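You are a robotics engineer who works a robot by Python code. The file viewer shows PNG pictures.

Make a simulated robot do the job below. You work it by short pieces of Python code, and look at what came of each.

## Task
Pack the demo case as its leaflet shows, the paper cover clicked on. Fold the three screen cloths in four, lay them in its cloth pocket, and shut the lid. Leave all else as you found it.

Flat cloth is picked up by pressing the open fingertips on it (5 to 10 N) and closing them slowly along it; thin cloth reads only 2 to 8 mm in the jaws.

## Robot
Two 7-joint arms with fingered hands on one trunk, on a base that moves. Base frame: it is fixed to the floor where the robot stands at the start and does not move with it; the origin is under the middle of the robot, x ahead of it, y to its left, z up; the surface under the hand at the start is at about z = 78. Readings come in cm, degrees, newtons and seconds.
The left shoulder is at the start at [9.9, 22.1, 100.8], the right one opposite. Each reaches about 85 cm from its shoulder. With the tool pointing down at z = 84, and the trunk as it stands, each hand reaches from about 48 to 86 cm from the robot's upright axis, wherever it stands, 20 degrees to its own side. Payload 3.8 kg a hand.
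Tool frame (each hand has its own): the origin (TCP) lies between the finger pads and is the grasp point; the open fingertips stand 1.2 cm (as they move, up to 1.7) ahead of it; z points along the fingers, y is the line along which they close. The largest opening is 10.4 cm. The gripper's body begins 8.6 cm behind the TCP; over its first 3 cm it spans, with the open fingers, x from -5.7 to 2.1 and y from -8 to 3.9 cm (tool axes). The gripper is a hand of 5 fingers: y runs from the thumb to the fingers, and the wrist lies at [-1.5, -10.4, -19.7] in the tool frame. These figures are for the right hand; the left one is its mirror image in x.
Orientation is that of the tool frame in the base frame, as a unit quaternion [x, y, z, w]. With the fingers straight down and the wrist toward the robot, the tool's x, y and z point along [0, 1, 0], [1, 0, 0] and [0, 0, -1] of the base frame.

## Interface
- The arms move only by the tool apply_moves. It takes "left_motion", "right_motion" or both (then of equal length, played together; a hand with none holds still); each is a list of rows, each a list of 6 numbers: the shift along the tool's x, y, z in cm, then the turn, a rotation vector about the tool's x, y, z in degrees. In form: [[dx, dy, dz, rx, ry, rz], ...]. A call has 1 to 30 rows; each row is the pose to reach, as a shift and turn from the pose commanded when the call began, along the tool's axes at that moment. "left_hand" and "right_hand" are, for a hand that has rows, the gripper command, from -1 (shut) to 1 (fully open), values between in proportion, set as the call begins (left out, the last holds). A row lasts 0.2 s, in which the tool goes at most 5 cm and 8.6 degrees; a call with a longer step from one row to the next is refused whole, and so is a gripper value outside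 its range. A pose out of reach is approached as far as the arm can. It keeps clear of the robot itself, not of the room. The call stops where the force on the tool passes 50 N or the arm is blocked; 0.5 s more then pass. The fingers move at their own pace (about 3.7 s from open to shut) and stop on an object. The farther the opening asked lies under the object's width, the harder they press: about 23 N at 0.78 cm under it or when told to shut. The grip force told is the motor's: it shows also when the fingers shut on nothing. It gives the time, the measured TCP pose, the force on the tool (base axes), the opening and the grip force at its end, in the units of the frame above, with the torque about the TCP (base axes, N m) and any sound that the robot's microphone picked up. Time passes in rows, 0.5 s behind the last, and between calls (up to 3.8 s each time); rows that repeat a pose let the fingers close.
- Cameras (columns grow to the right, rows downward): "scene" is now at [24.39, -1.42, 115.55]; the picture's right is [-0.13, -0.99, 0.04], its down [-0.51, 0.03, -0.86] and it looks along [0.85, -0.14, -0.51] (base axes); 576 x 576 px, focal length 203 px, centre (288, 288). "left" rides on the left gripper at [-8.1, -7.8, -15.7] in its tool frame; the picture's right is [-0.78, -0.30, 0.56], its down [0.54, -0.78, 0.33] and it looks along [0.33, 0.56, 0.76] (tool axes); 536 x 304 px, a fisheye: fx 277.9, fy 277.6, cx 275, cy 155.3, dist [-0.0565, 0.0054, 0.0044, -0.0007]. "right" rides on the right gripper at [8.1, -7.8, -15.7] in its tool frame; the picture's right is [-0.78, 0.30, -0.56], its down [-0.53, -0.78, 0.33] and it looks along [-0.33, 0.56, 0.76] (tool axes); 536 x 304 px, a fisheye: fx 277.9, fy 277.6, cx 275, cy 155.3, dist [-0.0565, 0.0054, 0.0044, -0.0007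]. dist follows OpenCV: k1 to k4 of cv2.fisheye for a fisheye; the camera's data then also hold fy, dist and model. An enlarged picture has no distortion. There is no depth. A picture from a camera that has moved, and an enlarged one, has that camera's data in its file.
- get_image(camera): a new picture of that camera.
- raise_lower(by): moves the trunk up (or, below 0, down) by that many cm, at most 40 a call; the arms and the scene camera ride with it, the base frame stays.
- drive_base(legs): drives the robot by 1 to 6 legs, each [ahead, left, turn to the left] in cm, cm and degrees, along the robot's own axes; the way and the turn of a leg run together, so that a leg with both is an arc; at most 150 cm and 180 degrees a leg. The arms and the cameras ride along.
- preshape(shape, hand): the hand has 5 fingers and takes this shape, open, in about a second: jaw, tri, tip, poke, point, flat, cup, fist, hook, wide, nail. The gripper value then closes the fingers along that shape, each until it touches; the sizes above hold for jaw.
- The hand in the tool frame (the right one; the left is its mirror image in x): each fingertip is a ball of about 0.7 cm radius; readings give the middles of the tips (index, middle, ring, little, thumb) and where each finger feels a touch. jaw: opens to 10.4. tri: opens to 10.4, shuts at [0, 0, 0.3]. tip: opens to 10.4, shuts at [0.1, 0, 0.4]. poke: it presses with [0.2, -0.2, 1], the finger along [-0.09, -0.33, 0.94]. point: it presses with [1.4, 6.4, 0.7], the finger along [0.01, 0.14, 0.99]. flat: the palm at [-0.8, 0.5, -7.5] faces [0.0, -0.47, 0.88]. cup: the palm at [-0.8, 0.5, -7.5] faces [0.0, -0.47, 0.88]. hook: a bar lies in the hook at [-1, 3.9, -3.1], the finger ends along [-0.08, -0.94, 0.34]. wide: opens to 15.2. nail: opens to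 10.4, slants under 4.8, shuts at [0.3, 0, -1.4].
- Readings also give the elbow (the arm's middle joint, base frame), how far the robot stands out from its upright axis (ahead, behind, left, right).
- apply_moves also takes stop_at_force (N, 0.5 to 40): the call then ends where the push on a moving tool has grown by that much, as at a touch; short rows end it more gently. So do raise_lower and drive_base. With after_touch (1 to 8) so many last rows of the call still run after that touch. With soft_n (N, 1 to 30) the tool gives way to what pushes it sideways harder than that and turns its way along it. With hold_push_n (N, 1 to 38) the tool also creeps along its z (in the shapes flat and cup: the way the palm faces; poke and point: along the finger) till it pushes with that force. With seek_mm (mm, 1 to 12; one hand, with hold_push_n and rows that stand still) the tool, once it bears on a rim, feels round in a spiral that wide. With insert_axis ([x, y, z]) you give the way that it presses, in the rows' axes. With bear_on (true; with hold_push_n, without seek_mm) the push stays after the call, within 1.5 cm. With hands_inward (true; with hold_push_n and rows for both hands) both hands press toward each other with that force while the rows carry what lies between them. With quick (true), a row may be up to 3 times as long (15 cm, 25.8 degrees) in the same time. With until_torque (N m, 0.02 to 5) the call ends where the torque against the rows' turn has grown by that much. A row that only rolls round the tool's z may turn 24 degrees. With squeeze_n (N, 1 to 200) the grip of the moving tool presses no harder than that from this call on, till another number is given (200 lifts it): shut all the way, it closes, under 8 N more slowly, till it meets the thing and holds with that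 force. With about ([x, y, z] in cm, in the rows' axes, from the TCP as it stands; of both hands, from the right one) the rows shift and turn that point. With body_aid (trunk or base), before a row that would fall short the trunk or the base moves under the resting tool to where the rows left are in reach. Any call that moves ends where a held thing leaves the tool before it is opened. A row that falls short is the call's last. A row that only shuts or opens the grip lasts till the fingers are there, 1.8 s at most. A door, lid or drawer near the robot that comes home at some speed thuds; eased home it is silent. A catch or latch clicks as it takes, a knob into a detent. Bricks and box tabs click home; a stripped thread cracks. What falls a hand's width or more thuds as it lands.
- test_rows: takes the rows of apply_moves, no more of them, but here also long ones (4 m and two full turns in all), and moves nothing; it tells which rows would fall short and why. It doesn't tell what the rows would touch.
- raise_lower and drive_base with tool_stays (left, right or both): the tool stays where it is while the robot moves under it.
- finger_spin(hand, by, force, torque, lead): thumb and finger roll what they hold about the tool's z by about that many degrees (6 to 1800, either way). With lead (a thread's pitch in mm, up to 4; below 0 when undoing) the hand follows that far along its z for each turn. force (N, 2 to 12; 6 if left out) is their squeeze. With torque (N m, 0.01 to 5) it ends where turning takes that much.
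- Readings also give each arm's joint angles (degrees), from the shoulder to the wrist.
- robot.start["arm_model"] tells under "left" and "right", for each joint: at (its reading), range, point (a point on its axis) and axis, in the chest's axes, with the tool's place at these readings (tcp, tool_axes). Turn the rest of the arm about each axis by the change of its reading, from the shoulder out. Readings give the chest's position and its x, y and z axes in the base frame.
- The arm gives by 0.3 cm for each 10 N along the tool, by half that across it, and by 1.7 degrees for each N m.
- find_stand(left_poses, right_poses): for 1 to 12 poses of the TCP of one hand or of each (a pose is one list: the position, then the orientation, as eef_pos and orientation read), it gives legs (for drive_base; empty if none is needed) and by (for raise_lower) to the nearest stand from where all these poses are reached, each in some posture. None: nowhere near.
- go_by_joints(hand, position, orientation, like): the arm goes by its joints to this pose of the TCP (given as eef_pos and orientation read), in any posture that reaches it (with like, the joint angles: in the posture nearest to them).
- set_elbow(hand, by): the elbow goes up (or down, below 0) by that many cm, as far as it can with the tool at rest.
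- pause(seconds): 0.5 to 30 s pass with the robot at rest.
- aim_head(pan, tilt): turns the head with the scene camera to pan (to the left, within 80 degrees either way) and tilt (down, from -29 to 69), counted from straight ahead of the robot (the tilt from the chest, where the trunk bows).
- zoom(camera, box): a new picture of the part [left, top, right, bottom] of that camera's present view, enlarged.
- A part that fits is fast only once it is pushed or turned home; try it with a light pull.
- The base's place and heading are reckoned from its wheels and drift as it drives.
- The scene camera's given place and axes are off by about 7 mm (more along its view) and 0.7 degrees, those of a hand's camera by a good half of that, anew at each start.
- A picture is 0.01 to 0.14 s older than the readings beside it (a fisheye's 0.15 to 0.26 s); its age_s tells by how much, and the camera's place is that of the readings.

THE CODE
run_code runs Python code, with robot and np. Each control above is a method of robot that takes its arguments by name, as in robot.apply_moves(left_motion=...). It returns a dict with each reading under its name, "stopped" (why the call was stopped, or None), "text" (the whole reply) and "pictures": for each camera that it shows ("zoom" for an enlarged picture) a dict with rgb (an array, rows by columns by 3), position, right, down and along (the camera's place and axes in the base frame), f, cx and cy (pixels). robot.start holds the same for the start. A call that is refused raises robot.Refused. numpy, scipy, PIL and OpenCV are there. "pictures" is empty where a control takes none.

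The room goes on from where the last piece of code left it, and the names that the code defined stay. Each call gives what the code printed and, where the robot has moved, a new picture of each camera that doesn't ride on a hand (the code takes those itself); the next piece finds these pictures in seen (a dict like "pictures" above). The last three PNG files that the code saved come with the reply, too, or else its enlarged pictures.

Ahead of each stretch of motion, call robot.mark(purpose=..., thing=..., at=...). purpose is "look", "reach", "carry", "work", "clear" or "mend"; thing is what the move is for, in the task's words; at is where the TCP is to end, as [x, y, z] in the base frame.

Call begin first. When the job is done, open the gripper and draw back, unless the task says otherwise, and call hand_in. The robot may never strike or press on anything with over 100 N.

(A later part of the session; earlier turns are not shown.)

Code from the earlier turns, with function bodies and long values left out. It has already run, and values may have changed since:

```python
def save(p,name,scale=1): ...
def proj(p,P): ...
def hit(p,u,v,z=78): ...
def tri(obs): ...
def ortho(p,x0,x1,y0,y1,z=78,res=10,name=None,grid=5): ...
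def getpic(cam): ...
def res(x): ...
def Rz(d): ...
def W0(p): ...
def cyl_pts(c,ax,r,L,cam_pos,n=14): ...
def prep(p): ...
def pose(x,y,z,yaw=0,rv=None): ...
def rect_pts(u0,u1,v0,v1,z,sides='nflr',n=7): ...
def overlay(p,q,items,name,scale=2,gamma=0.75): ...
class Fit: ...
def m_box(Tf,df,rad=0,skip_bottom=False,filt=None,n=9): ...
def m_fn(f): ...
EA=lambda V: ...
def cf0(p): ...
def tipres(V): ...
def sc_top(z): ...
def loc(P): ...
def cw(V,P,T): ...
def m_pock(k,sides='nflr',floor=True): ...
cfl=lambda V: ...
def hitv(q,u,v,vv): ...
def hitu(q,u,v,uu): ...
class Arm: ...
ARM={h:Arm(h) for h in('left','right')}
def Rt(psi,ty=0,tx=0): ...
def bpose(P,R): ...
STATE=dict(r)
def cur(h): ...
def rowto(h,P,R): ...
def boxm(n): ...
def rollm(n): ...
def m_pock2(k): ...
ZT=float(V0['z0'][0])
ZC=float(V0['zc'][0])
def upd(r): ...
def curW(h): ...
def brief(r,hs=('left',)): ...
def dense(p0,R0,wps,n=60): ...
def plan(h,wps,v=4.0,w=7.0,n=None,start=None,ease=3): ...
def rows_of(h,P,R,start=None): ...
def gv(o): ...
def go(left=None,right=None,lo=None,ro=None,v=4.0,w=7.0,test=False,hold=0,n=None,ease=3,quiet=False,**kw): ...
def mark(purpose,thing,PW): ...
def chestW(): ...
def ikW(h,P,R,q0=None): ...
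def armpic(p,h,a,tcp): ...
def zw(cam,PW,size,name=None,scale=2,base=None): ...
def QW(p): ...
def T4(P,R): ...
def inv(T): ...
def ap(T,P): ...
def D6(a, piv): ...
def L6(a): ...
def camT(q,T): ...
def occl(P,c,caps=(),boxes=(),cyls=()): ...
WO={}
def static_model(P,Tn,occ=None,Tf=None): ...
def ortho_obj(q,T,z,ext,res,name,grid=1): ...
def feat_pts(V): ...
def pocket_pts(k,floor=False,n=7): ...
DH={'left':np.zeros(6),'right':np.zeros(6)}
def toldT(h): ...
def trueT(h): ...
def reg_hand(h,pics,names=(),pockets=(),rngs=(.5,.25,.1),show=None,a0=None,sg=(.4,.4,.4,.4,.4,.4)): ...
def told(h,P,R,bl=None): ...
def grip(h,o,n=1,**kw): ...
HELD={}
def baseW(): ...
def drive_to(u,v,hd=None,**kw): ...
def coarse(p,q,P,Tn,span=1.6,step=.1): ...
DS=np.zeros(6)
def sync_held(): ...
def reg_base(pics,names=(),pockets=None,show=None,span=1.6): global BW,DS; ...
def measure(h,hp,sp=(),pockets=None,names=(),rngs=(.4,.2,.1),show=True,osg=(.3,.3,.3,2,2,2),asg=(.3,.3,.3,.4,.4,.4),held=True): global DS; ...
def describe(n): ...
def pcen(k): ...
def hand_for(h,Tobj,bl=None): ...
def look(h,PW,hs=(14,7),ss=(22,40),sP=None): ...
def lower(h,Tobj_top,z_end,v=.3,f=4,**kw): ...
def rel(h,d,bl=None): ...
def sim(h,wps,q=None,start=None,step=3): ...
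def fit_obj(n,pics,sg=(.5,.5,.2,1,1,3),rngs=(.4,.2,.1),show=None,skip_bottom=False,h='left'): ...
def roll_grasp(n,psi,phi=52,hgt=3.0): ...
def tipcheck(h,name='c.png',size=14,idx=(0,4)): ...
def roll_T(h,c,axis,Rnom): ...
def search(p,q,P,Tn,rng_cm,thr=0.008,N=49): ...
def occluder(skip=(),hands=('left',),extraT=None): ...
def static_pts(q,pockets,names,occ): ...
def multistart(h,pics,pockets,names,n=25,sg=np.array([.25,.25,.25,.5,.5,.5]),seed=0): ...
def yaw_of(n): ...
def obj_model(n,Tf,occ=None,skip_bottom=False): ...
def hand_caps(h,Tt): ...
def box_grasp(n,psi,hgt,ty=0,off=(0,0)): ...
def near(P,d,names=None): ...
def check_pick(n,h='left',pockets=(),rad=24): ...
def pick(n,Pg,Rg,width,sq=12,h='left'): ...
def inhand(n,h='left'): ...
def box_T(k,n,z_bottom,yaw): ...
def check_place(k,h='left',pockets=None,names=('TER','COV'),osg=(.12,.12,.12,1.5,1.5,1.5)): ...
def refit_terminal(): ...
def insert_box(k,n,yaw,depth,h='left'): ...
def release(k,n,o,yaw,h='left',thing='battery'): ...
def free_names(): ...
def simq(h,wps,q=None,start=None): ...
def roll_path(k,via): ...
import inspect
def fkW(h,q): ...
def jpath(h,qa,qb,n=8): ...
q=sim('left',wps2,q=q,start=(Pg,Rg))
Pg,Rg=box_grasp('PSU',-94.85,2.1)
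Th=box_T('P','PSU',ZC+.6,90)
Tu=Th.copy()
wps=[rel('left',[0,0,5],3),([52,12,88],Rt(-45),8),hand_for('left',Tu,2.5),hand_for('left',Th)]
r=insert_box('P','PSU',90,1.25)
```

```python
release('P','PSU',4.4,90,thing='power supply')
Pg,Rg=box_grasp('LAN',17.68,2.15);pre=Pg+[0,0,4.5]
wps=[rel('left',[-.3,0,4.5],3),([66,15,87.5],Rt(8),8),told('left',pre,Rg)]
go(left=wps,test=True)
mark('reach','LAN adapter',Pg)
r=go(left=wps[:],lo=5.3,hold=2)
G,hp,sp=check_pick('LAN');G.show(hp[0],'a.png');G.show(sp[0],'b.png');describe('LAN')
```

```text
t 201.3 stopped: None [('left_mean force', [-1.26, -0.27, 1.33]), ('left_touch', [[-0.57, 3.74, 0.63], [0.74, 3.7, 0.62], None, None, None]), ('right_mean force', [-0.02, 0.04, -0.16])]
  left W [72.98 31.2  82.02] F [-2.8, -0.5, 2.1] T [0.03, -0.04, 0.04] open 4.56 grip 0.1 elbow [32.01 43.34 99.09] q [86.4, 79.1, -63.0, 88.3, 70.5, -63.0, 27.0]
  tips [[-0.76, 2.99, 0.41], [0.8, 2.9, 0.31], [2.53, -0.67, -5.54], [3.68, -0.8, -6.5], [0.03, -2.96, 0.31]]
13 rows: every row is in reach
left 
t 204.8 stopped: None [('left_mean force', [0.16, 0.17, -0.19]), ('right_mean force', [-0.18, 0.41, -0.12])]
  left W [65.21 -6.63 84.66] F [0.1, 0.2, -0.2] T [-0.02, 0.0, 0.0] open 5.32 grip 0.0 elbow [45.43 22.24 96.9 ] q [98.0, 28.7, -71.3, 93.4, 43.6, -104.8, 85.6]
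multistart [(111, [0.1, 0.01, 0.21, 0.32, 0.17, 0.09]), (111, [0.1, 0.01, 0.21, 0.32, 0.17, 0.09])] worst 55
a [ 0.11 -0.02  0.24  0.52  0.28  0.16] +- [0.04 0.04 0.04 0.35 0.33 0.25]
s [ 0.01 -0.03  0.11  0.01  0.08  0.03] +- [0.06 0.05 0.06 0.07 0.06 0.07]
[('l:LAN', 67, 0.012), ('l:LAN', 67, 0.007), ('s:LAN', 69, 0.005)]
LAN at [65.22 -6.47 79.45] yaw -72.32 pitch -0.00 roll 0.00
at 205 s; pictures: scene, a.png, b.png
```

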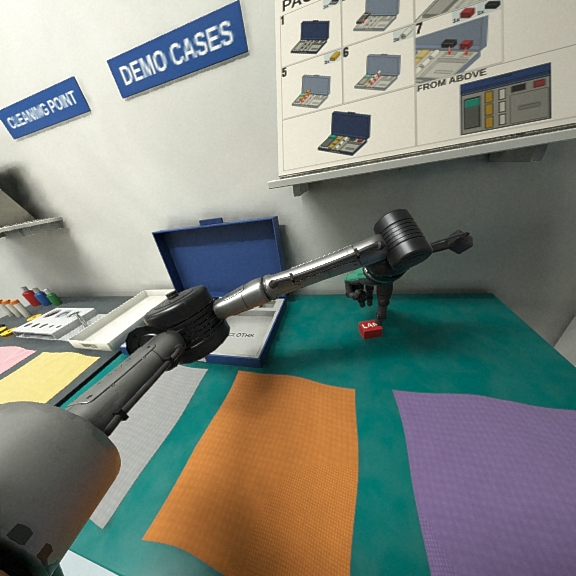

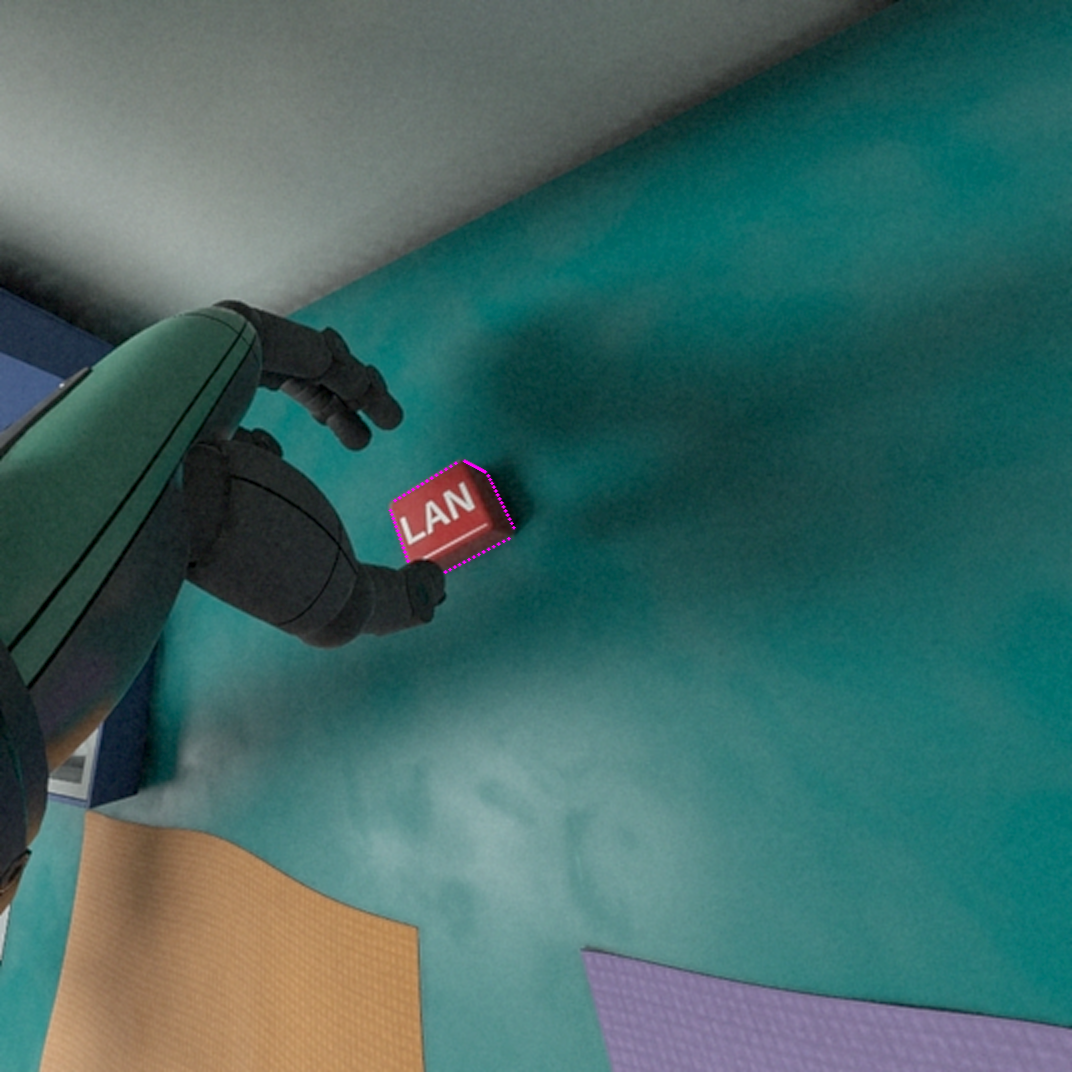

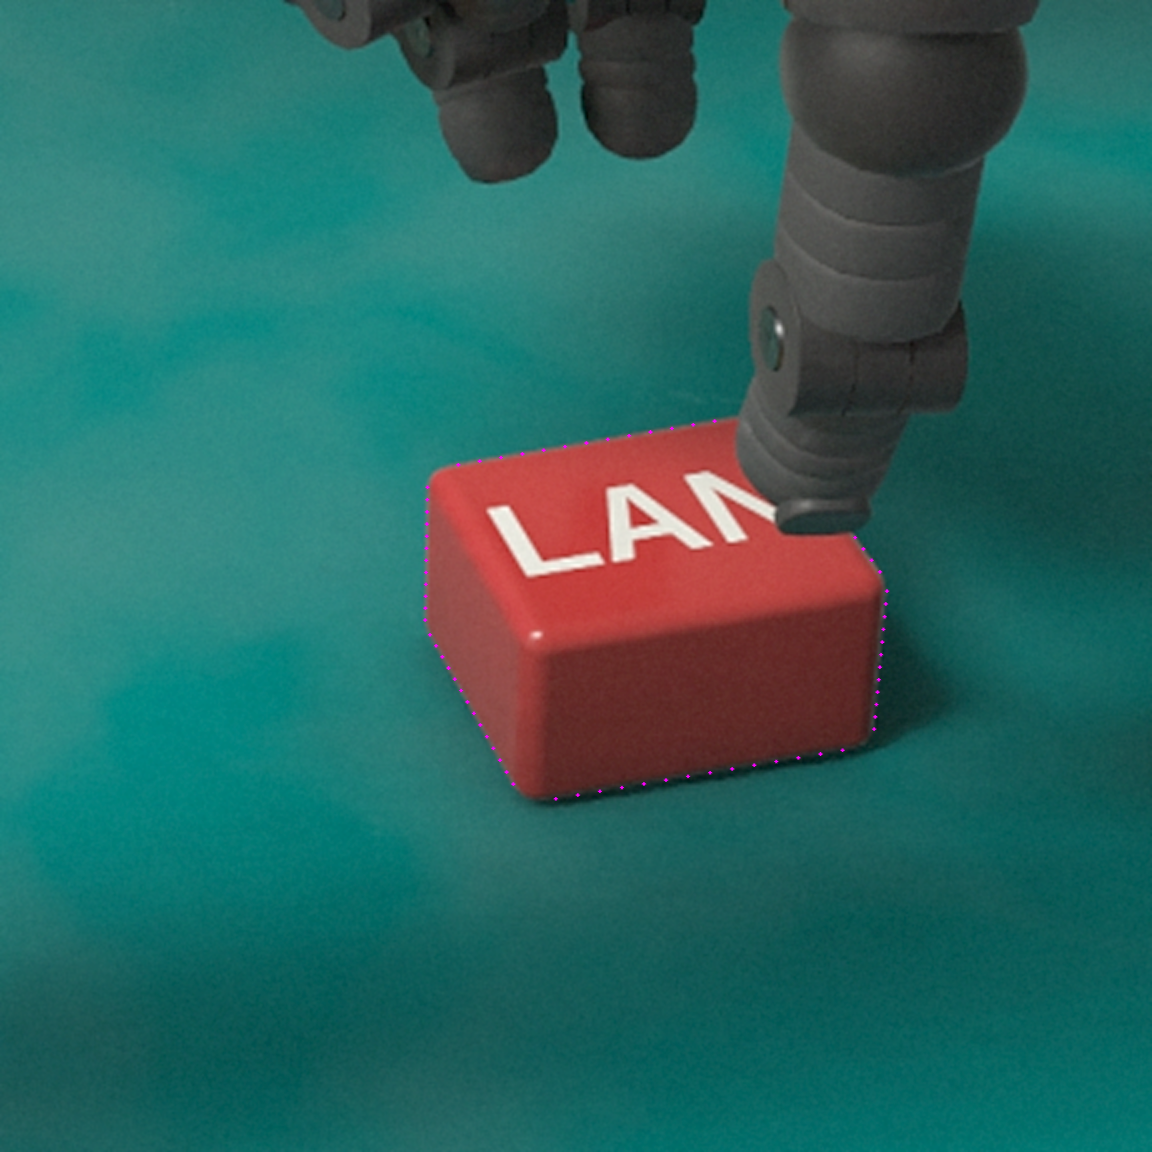

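```python
Pg,Rg=box_grasp('LAN',17.68,2.15)
r=pick('LAN',Pg,Rg,3.41);G=inhand('LAN')
DH['left'][:]=[0.08,0.14,0.31,-0.25,-0.45,0.14]
Th=box_T('L','LAN',ZC+.6,-90);Tu=Th.copy();Tu[:3,3]+=[-3.5,-2,3]
wps=[rel('left',[0,0,5],3),hand_for('left',Tu,3),hand_for('left',Th)]
print(wps[-1]);go(left=wps,test=True)
mark('carry','LAN adapter',wps[-1][0]-[0,0,2])
r=go(left=wps,hold=2)
sync_held();G=check_place('L')
```

```text
t 207.1 stopped: None []
  left W [65.17 -6.4  80.32] F [0.1, -0.1, 0.0] T [0.01, 0.01, 0.01] open 5.32 grip 0.0 elbow [44.95 23.11 94.68] q [93.3, 30.3, -72.7, 95.3, 40.0, -100.8, 88.2]
t 208.4 stopped: None [('left_mean force', [0.03, -0.09, 0.05]), ('left_touch', [[-0.91, 1.5, 0.41], [0.88, 1.46, 0.4], None, None, [0.02, -1.93, 0.26]]), ('right_mean force', [-0.19, 0.41, -0.07])]
  left W [65.17 -6.42 80.32] F [0.0, -0.1, 0.0] T [0.01, 0.0, 0.01] open 2.94 grip 12.1 elbow [44.95 23.11 94.68] q [93.3, 30.3, -72.7, 95.3, 40.1, -100.8, 88.2]
  tips [[-0.88, 2.0, 0.38], [0.86, 1.93, 0.48], [2.4, -0.75, -6.01], [3.55, -0.81, -6.5], [0.0, -2.43, 0.34]]
a [ 0.12 -0.01  0.25  0.52  0.28  0.16] +- [0.05 0.05 0.05 0.05 0.05 0.05]
s [-0.03 -0.05  0.09 -0.01  0.12  0.01] +- [0.07 0.06 0.07 0.07 0.06 0.07]
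o [ 0.04 -0.1  -0.04  0.06  0.44  0.27] +- [0.02 0.02 0.04 0.53 0.44 0.4 ]
[('l:LAN', 41, 0.005), ('s:LAN', 53, 0.003)]
in hand [-0.05 -0.15  1.15]
LAN at [65.16 -6.53 79.43] yaw -72.05 pitch -0.44 roll 0.06
(array([73.25, 22.15, 83.81]), array([[ 0.01,  1.  , -0.01],
       [ 1.  , -0.01, -0.  ],
       [-0.  , -0.01, -1.  ]]))
11 rows: every row is in reach
left 
t 211.4 stopped: None [('left_mean force', [0.15, 0.12, -0.2]), ('left_touch', [[-0.96, 1.47, 0.41], [0.8, 1.58, 0.41], None, None, [-0.03, -1.8, 0.33]]), ('right_mean force', [-0.26, 0.3, 0.01])]
  left W [73.12 22.14 83.83] F [0.3, 0.2, -0.2] T [-0.02, 0.05, 0.01] open 2.92 grip 12.2 elbow [35.14 40.86 98.2 ] q [89.4, 71.0, -62.3, 94.2, 62.4, -70.7, 39.0]
multistart [(50, [0.11, 0.1, 0.35, -0.34, -0.15, 0.12]), (49, [0.1, 0.1, 0.37, -0.39, -0.15, 0.12])] worst 16
a [ 0.09  0.1   0.39 -0.56 -0.11  0.09] +- [0.03 0.02 0.04 0.17 0.24 0.08]
s [ 0.03 -0.06  0.13 -0.04  0.1   0.08] +- [0.04 0.04 0.06 0.05 0.05 0.04]
o [-0.05  0.08 -0.13  0.97  1.66 -0.55] +- [0.02 0.02 0.05 0.61 0.42 0.38]
[('l:L', 11, 0.016), ('l:C', 27, 0.014), ('l:B1', 5, 0.074), ('l:rB', 7, 0.041), ('l:rC', 14, 0.091), ('l:LAN', 41, 0.018), ('l:L', 11, 0.012), ('l:C', 9, 0.016), ('l:LAN', 41, 0.009), ('s:L', 15, 0.005), ('s:C', 10, 0.017), ('s:PSU', 10, 0.04), ('s:LAN', 54, 0.009), ('s:L', 15, 0.008), ('s:C', 38, 0.019), ('s:rA', 16, 0.076), ('s:rB', 3, 0.079), ('s:PSU', 40, 0.024), ('s:LAN', 54, 0.014)]
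in hand [-0.   -0.07  1.27]
LAN at [73.13 22.21 82.95] yaw -90.10 pitch -1.44 roll 0.84
pocket [73.17 22.23 80.99]
at 211 s; pictures: scene, a.png, b.png
```

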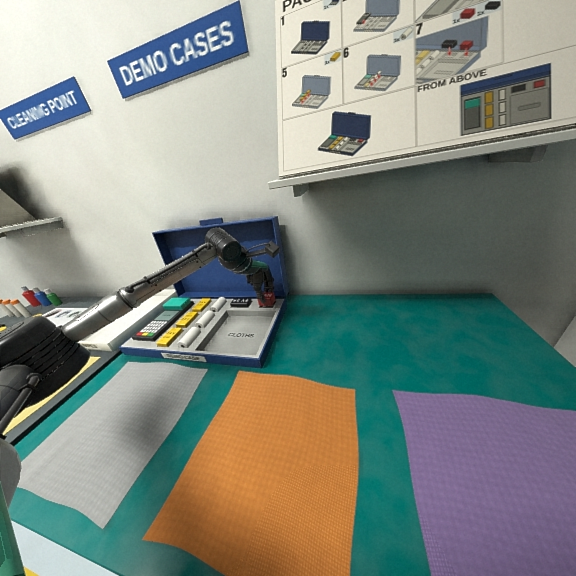

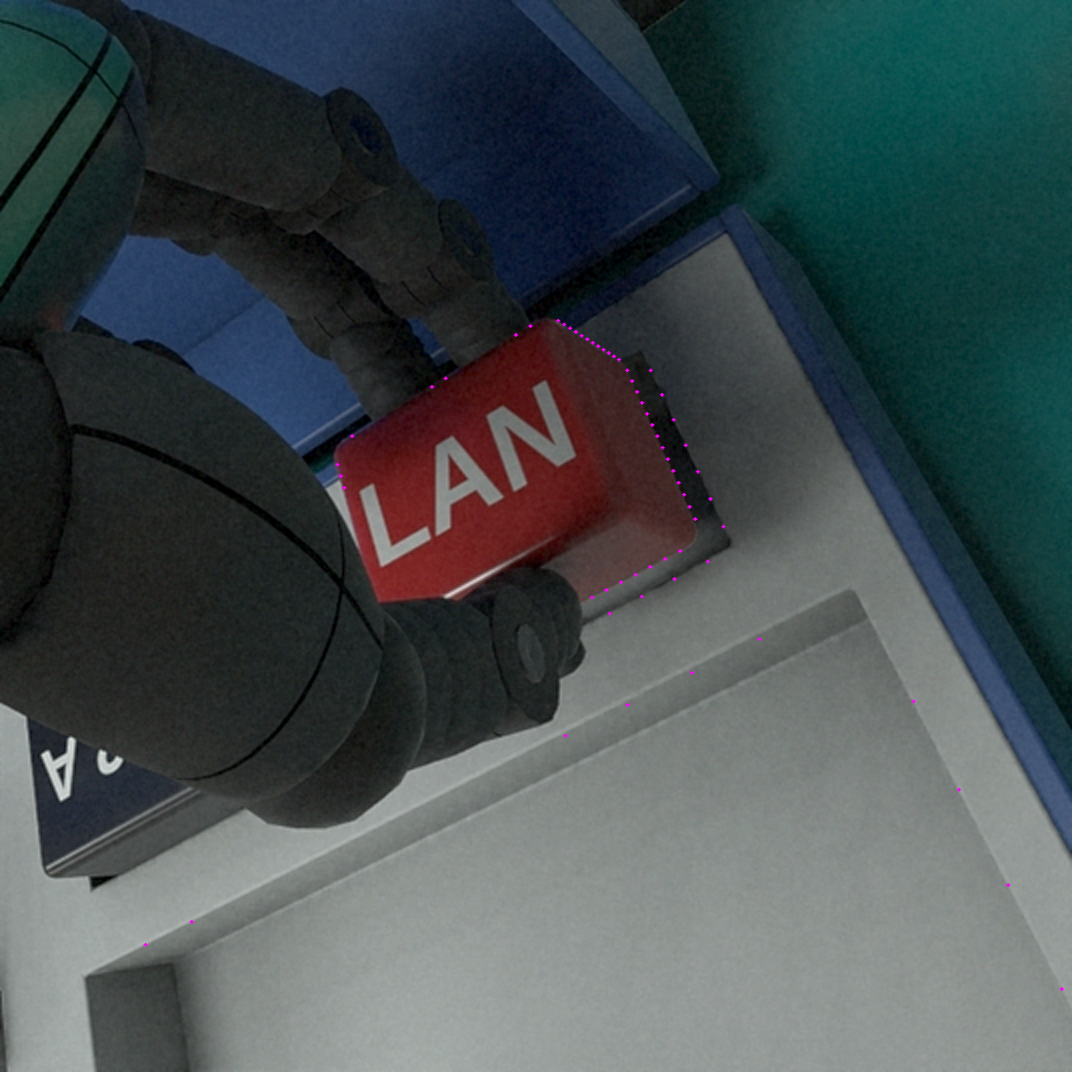

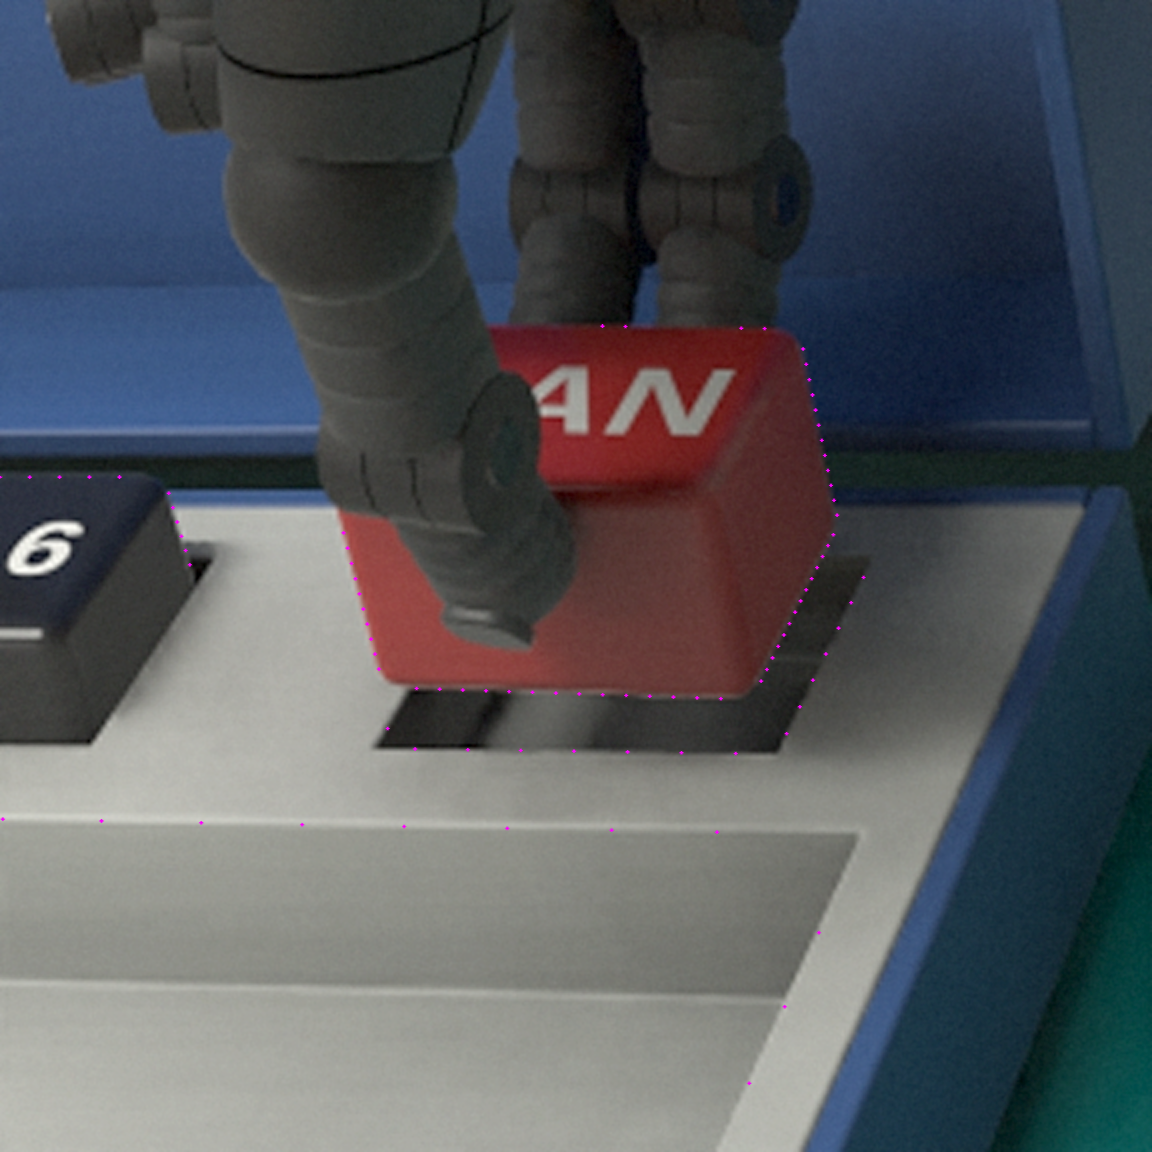

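```python
r=insert_box('L','LAN',-90,1.25)
sync_held();describe('LAN')
zw('scene',pcen('L')+[0,0,1],13,'b.png');
```

```text
t 213.7 stopped: None [('left_touch', [[-0.91, 1.52, 0.28], [0.83, 1.52, 0.45], None, None, [0.05, -1.89, 0.28]])]
  left W [73.25 22.19 82.06] F [-0.2, 0.1, -0.2] T [-0.02, -0.01, 0.01] open 2.82 grip 12.5 elbow [35.15 40.87 97.8 ] q [87.4, 71.0, -62.6, 93.2, 63.1, -68.2, 38.9]
LAN at [73.24 22.23 81.18] yaw -90.12 pitch -0.15 roll 0.09
at 214 s; pictures: scene, b.png
```

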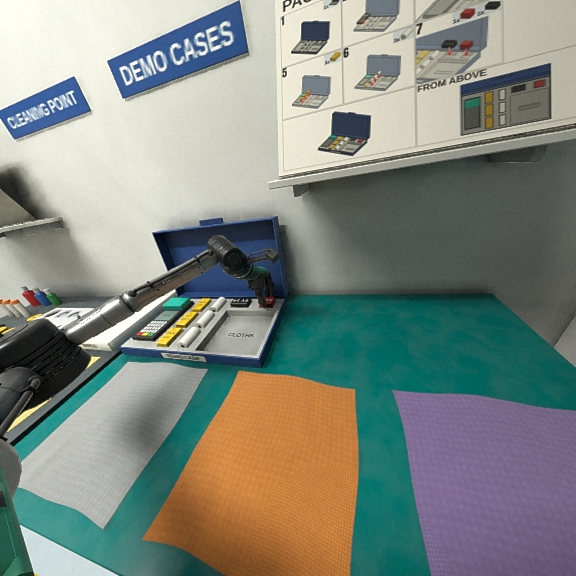

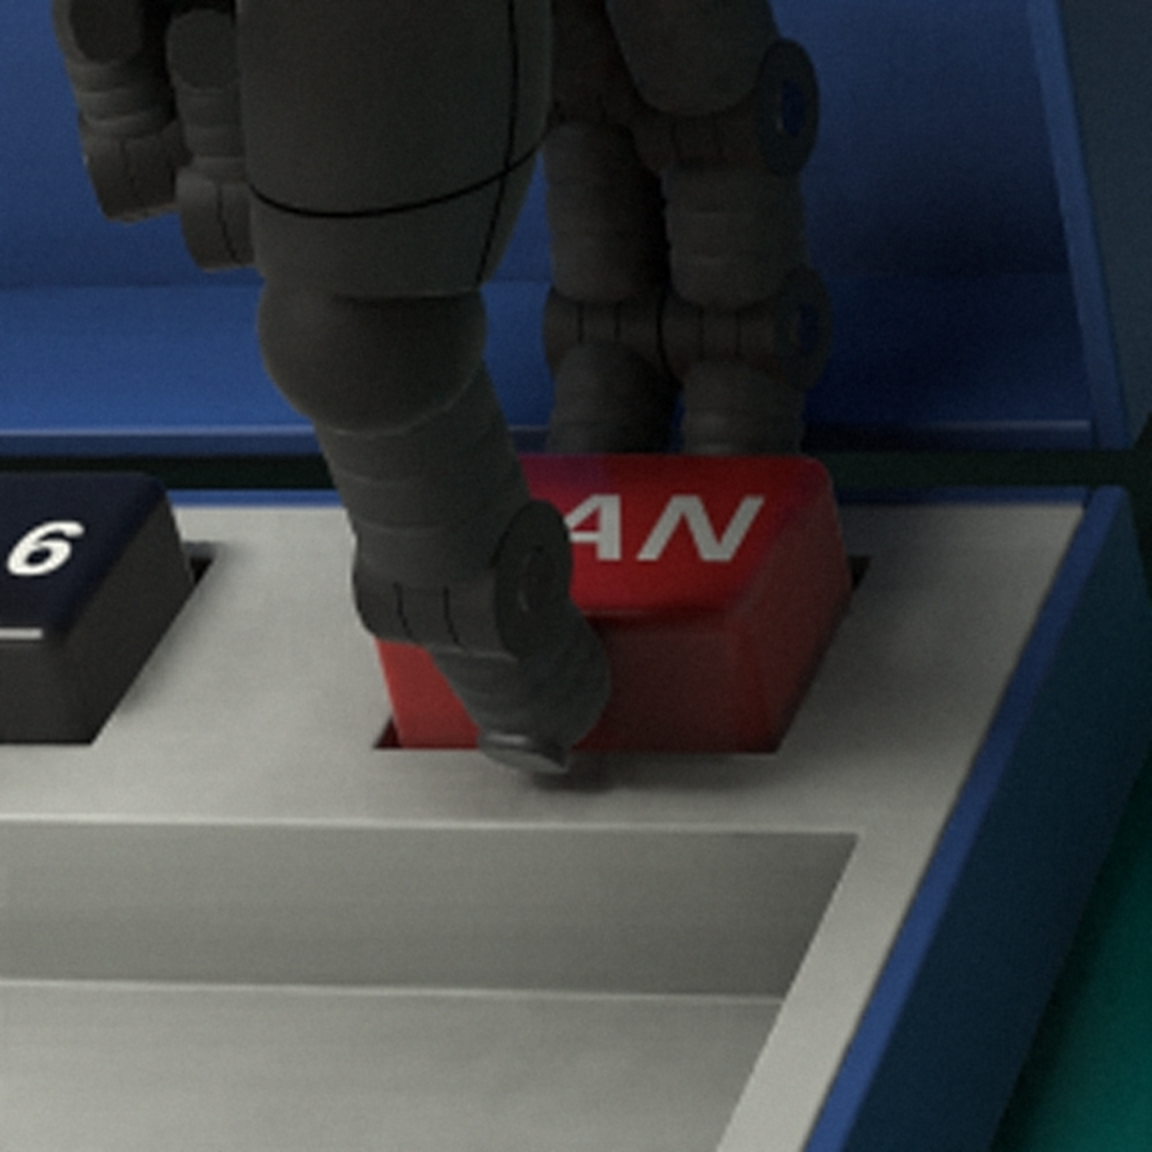

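```python
release('L','LAN',3.9,-90,thing='LAN adapter')
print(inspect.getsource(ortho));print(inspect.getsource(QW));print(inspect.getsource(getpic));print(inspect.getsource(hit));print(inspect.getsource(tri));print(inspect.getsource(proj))
S=getpic('scene');q=QW(S)
ortho(q,20,60,-40,60,ZT+.2,.08,'a.png',5);
```

```text
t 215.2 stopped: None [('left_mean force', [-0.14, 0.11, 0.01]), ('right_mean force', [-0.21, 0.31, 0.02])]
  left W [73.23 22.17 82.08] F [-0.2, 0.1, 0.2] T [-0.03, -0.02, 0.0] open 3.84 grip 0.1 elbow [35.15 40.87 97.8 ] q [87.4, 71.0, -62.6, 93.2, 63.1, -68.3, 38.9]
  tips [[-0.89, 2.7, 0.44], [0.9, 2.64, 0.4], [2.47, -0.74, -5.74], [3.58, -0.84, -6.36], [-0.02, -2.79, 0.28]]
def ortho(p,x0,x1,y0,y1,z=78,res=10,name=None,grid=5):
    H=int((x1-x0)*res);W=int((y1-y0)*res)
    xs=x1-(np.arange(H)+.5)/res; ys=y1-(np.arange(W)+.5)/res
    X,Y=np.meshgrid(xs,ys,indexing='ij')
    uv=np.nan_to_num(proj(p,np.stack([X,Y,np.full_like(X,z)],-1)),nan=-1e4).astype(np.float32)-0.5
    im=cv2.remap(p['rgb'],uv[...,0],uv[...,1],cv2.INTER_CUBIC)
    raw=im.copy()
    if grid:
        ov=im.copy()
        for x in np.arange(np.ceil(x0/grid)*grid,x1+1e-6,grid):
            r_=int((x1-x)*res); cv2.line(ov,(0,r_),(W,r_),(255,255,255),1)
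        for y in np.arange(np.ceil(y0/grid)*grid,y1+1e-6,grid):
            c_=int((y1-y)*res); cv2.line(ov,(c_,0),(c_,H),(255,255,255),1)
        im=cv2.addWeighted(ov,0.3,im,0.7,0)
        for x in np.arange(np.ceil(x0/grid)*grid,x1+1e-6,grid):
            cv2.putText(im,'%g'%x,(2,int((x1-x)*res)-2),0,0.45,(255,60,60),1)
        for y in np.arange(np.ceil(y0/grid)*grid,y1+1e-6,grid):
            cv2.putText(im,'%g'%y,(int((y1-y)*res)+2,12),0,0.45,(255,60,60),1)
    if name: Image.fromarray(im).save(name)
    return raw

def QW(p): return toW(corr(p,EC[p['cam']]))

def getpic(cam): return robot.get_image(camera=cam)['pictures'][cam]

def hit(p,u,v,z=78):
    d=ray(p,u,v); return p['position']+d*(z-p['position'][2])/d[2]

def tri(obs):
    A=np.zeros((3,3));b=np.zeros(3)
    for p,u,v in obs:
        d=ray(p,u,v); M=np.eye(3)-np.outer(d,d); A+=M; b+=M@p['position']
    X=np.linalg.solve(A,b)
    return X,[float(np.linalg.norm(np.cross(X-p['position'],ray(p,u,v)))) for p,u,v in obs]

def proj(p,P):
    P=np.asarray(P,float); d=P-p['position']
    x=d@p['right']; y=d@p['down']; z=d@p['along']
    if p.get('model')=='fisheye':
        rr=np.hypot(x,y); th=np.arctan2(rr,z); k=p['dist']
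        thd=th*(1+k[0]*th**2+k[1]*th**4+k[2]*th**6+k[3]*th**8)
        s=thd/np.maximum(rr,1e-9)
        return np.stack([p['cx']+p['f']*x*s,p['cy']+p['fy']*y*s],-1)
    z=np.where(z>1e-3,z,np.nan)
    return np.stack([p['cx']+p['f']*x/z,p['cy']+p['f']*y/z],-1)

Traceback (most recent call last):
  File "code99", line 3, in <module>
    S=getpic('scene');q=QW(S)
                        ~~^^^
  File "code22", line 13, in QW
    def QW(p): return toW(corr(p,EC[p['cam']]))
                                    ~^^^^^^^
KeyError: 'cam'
at 215 s; pictures: scene
```

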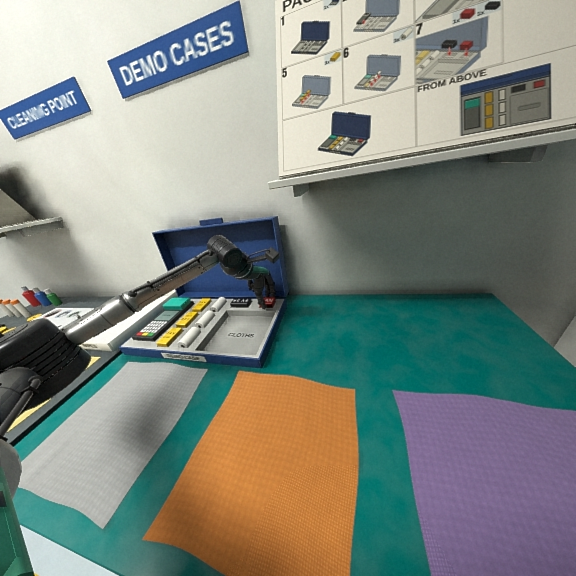

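```python
def pic(cam):
    p=getpic(cam);p=dict(p);p['cam']=cam
    return p
S=pic('scene')
try:
    q=QW(S)
except Exception as e: print('ERR',repr(e))
```

```text
at 215 s; pictures: none, as the robot has not moved
```

```python
def QS(p):
    q=QW(p);rgb=p['rgb']
    q=camT(q,D6(DS,q['position'])) if p['cam']=='scene' else camT(q,D6(DH[p['cam']],toldT(p['cam'])[:3,3]))
    q=dict(q);q['rgb']=rgb;return q
q=QS(S);q0S=q
ortho(q,20,60,-40,60,ZT+.2,12,'a.png',5)
zw('scene',[38,10,78.2],34,'b.png');zw('scene',[48,20,78.2],10,'c.png');print(q['position'])
```

```text
[ 25.58  -1.38 115.08]
at 215 s; pictures: a.png, b.png, c.png
```

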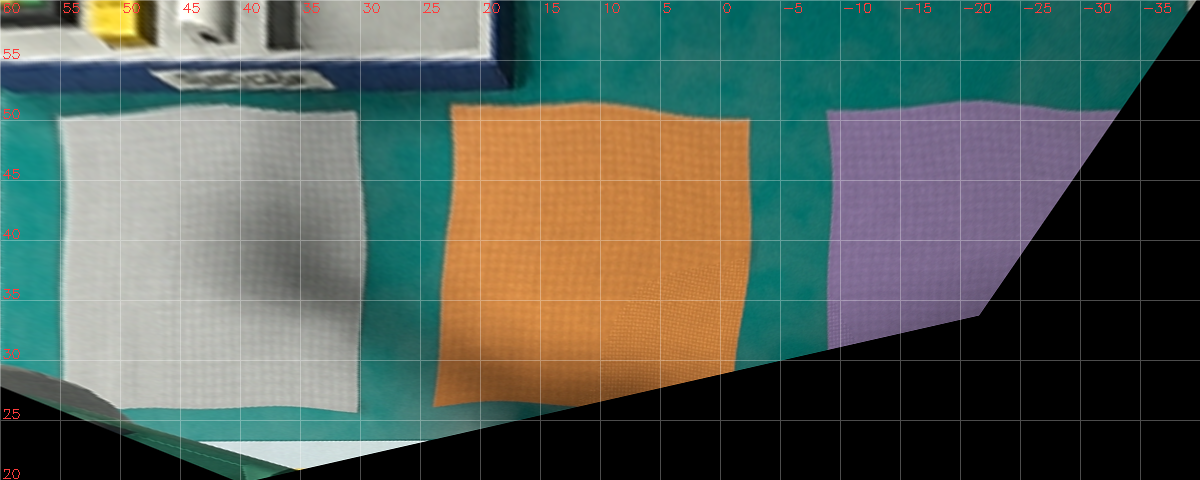

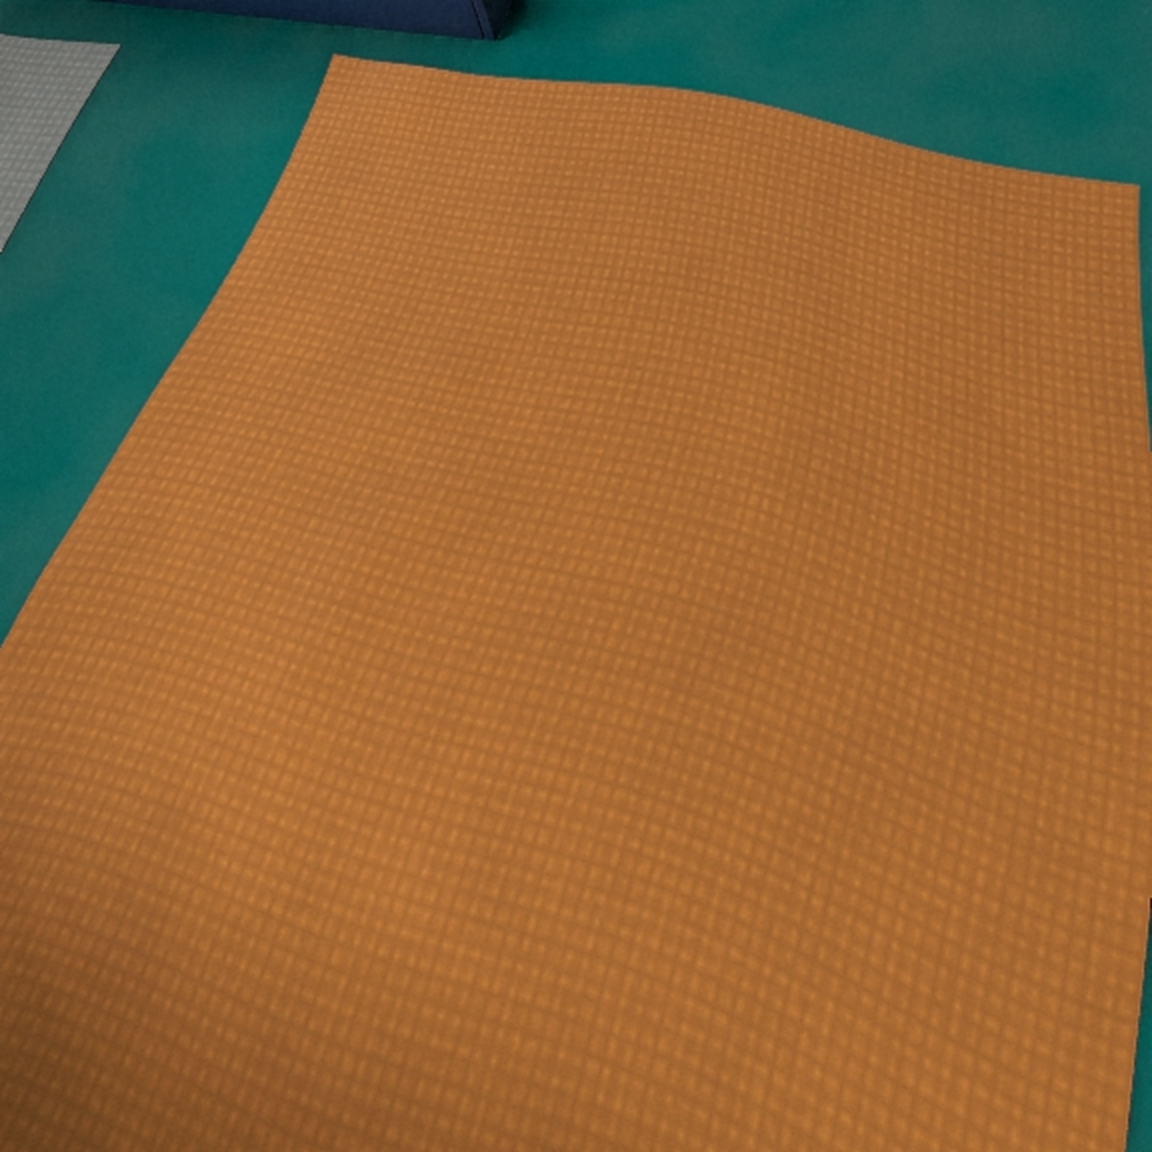

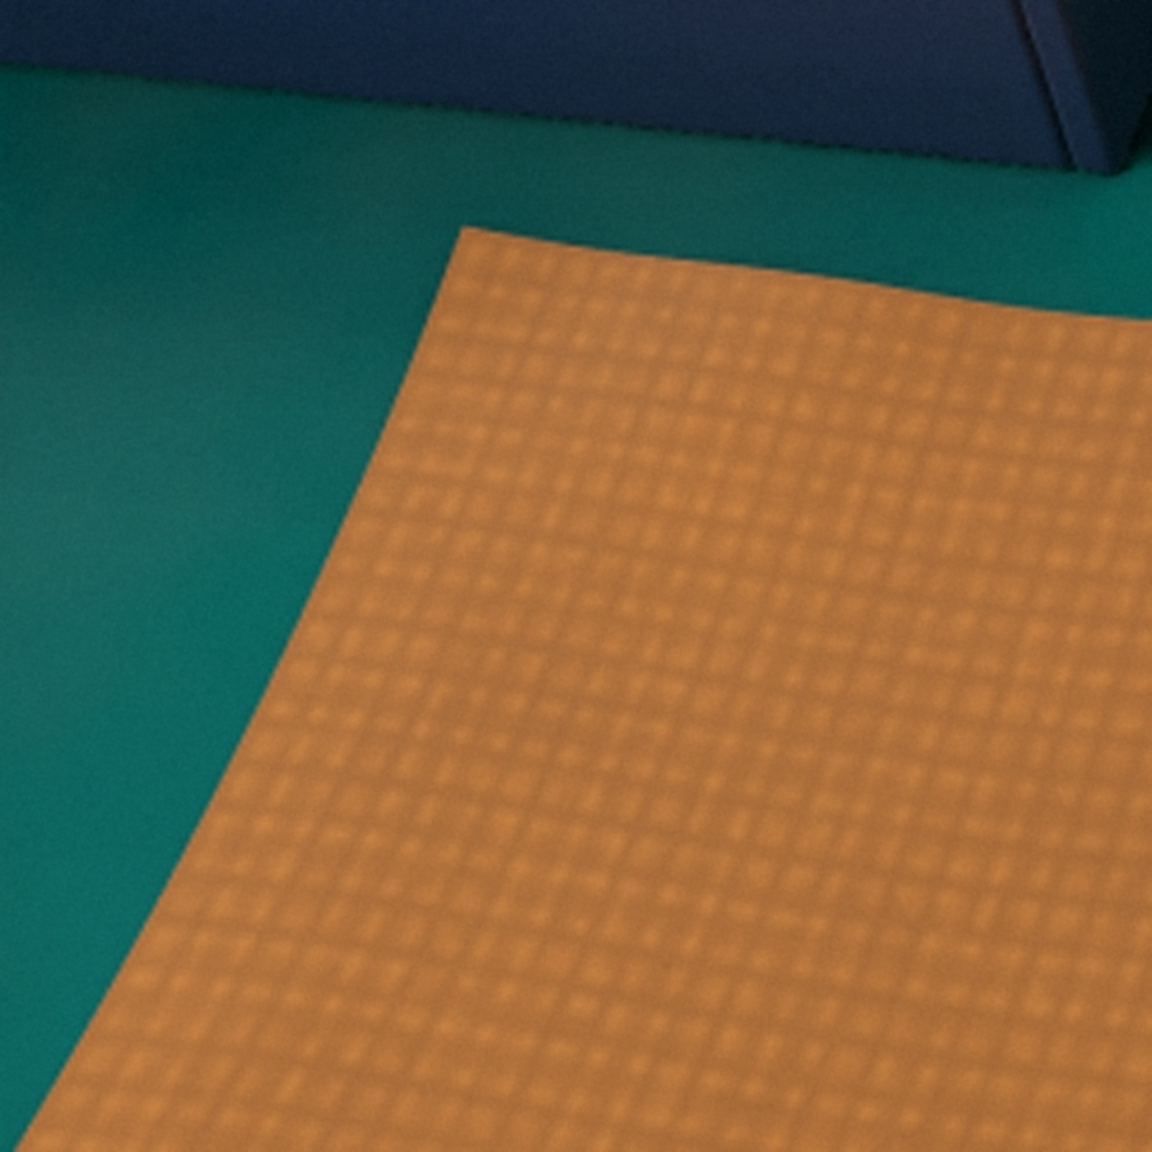

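```python
print(chestW(),baseW());print({k:v for k,v in STATE.items() if 'stand' in k or 'trunk' in k or 'head' in k})
print(curW('right'),STATE['right_joint angles'])
c0,Rc0=chestW();b0=baseW();coff=Rz(-b0[2])@(c0-np.array([b0[0],b0[1],0]));Rcb=Rz(-b0[2])@Rc0;print(coff,Rcb)
def ikat(h,P,R,b,dz,q0):
    c=np.array([b[0],b[1],dz])+Rz(b[2])@coff;Rc=Rz(b[2])@Rcb
    q,e,Pj=ARM[h].ik(Rc.T@(np.array(P,float)-c),Rc.T@R,q0);A=ARM[h];m=np.min(np.minimum(q-A.rng[:,0],A.rng[:,1]-q))
    return q,e,Pj@Rc.T+c,m
print(ARM['right'].rng.T,ARM['right'].at)
qL=np.array([70,50,-50,110,70,-60,30.])
for ub in(-8,-14,-20):
  for dz in(0,10,20):
    s=''
    for P,R in [([28,10,79.3],Rt(-35)),([38,10,88],Rt(-35)),([49,10,81],Rt(-35)),([44.5,10,79.3],Rt(-90)),([44.5,-11,81],Rt(-90)),([62,16,84],Rt(-45)),([68,16,84],Rt(0,0,20))]:
        q,e,Pj,m=ikat('left',P,R,[ub,0,0],dz,qL);s+=' | %.1f m%d el%d'%(e,m,Pj[3][2])
    print(ub,dz,s)
```

```text
(array([  6.93,  -1.87, 102.07]), array([[ 0.91,  0.27,  0.3 ],
       [-0.26,  0.96, -0.09],
       [-0.31,  0.  ,  0.95]])) [  1.06  -0.54 -15.71]
{'trunk travel left (down, up)': [-10.6, 35.0], 'robot x, y, heading': [1.27, -0.28, 0.2], 'stands out': [70.0, 32.0, 56.0, 56.0], 'head pan, tilt': [30.0, 14.0]}
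(array([ 23.93, -51.36,  97.98]), array([[ 0.19,  0.98,  0.  ],
       [ 0.98, -0.19,  0.  ],
       [ 0.  ,  0.  , -1.  ]])) [131.1, 116.4, -72.1, 127.6, 101.2, -89.6, 8.3]
[  6.01   0.31 102.07] [[ 0.95  0.    0.31]
 [-0.    1.   -0.  ]
 [-0.31  0.    0.95]]
[[ -66.  -23. -147.    2. -164. -115. -172.]
 [ 170.  147.  147.  144.  164.  115.  172.]] [130.89  52.23 -75.76 122.37  84.06 -97.3   68.96]
-8 0  | 11.4 m1 el95 | 0.0 m9 el99 | 0.0 m32 el94 | 0.0 m39 el92 | 0.0 m38 el93 | 0.0 m44 el95 | 0.0 m52 el91
-8 10  | 5.6 m1 el99 | 0.0 m8 el103 | 0.0 m35 el98 | 0.0 m45 el97 | 0.0 m37 el98 | 0.0 m52 el100 | 0.0 m54 el96
-8 20  | 0.0 m8 el105 | 0.0 m14 el107 | 0.0 m44 el104 | 0.0 m51 el103 | 0.0 m33 el103 | 0.0 m52 el106 | 0.0 m48 el103
-14 0  | 0.7 m1 el94 | 0.0 m22 el98 | 0.0 m47 el94 | 0.0 m36 el93 | 0.0 m31 el94 | 0.0 m40 el97 | 0.0 m47 el93
-14 10  | 0.0 m5 el99 | 0.0 m21 el102 | 0.0 m50 el98 | 0.0 m42 el98 | 0.0 m29 el99 | 0.0 m37 el103 | 0.0 m44 el99
-14 20  | 0.0 m17 el104 | 0.0 m26 el107 | 0.0 m57 el104 | 0.0 m47 el104 | 0.0 m24 el106 | 0.0 m10 el112 | 0.0 m37 el106
-20 0  | 0.0 m12 el93 | 0.0 m36 el98 | 0.0 m48 el94 | 0.0 m32 el94 | 0.0 m18 el97 | 3.0 m18 el100 | 0.0 m22 el98
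-20 10  | 0.0 m17 el98 | 0.0 m35 el102 | 0.0 m53 el99 | 0.0 m38 el99 | 0.0 m14 el103 | 3.5 m18 el105 | 0.6 m9 el105
-20 20  | 0.0 m27 el103 | 0.0 m39 el107 | 0.0 m48 el105 | 0.0 m37 el106 | 1.5 m3 el112 | 5.4 m18 el111 | 3.4 m12 el110
at 215 s; pictures: none, as the robot has not moved
```

```python
Rp=pic('right');save(Rp,'a.png',2)
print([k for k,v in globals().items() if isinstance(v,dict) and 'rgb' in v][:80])
save(robot.start['pictures']['scene'],'b.png',2)
print(robot.start['text'][:3000])
```

```text
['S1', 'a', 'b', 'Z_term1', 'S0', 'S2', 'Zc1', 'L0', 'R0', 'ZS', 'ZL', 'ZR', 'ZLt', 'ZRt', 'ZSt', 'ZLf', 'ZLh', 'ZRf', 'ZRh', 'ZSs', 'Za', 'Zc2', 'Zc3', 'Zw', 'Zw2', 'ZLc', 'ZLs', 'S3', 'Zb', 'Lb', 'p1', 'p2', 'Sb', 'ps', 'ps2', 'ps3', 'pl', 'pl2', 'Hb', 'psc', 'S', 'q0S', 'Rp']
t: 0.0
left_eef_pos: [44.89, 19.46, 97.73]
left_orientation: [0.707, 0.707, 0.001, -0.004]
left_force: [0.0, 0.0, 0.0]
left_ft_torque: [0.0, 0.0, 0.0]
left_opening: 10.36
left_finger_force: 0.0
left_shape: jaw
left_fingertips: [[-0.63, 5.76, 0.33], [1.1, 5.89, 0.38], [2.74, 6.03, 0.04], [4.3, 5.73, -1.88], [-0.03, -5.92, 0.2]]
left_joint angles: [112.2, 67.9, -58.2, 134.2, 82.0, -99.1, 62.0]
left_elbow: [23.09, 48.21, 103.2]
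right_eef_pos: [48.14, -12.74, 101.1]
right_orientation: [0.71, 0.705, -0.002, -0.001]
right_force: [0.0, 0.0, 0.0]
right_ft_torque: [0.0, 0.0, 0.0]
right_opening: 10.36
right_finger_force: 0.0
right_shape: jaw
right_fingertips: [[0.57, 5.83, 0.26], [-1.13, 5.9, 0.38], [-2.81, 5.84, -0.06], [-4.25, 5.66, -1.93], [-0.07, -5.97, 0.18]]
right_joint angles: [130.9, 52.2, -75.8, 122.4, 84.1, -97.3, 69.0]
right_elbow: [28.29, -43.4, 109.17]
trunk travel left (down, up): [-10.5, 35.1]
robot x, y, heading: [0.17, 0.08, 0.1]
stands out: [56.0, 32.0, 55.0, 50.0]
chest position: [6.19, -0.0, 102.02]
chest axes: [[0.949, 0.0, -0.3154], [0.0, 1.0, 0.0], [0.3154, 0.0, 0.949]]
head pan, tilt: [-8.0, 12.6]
at 215 s; pictures: a.png, b.png
```

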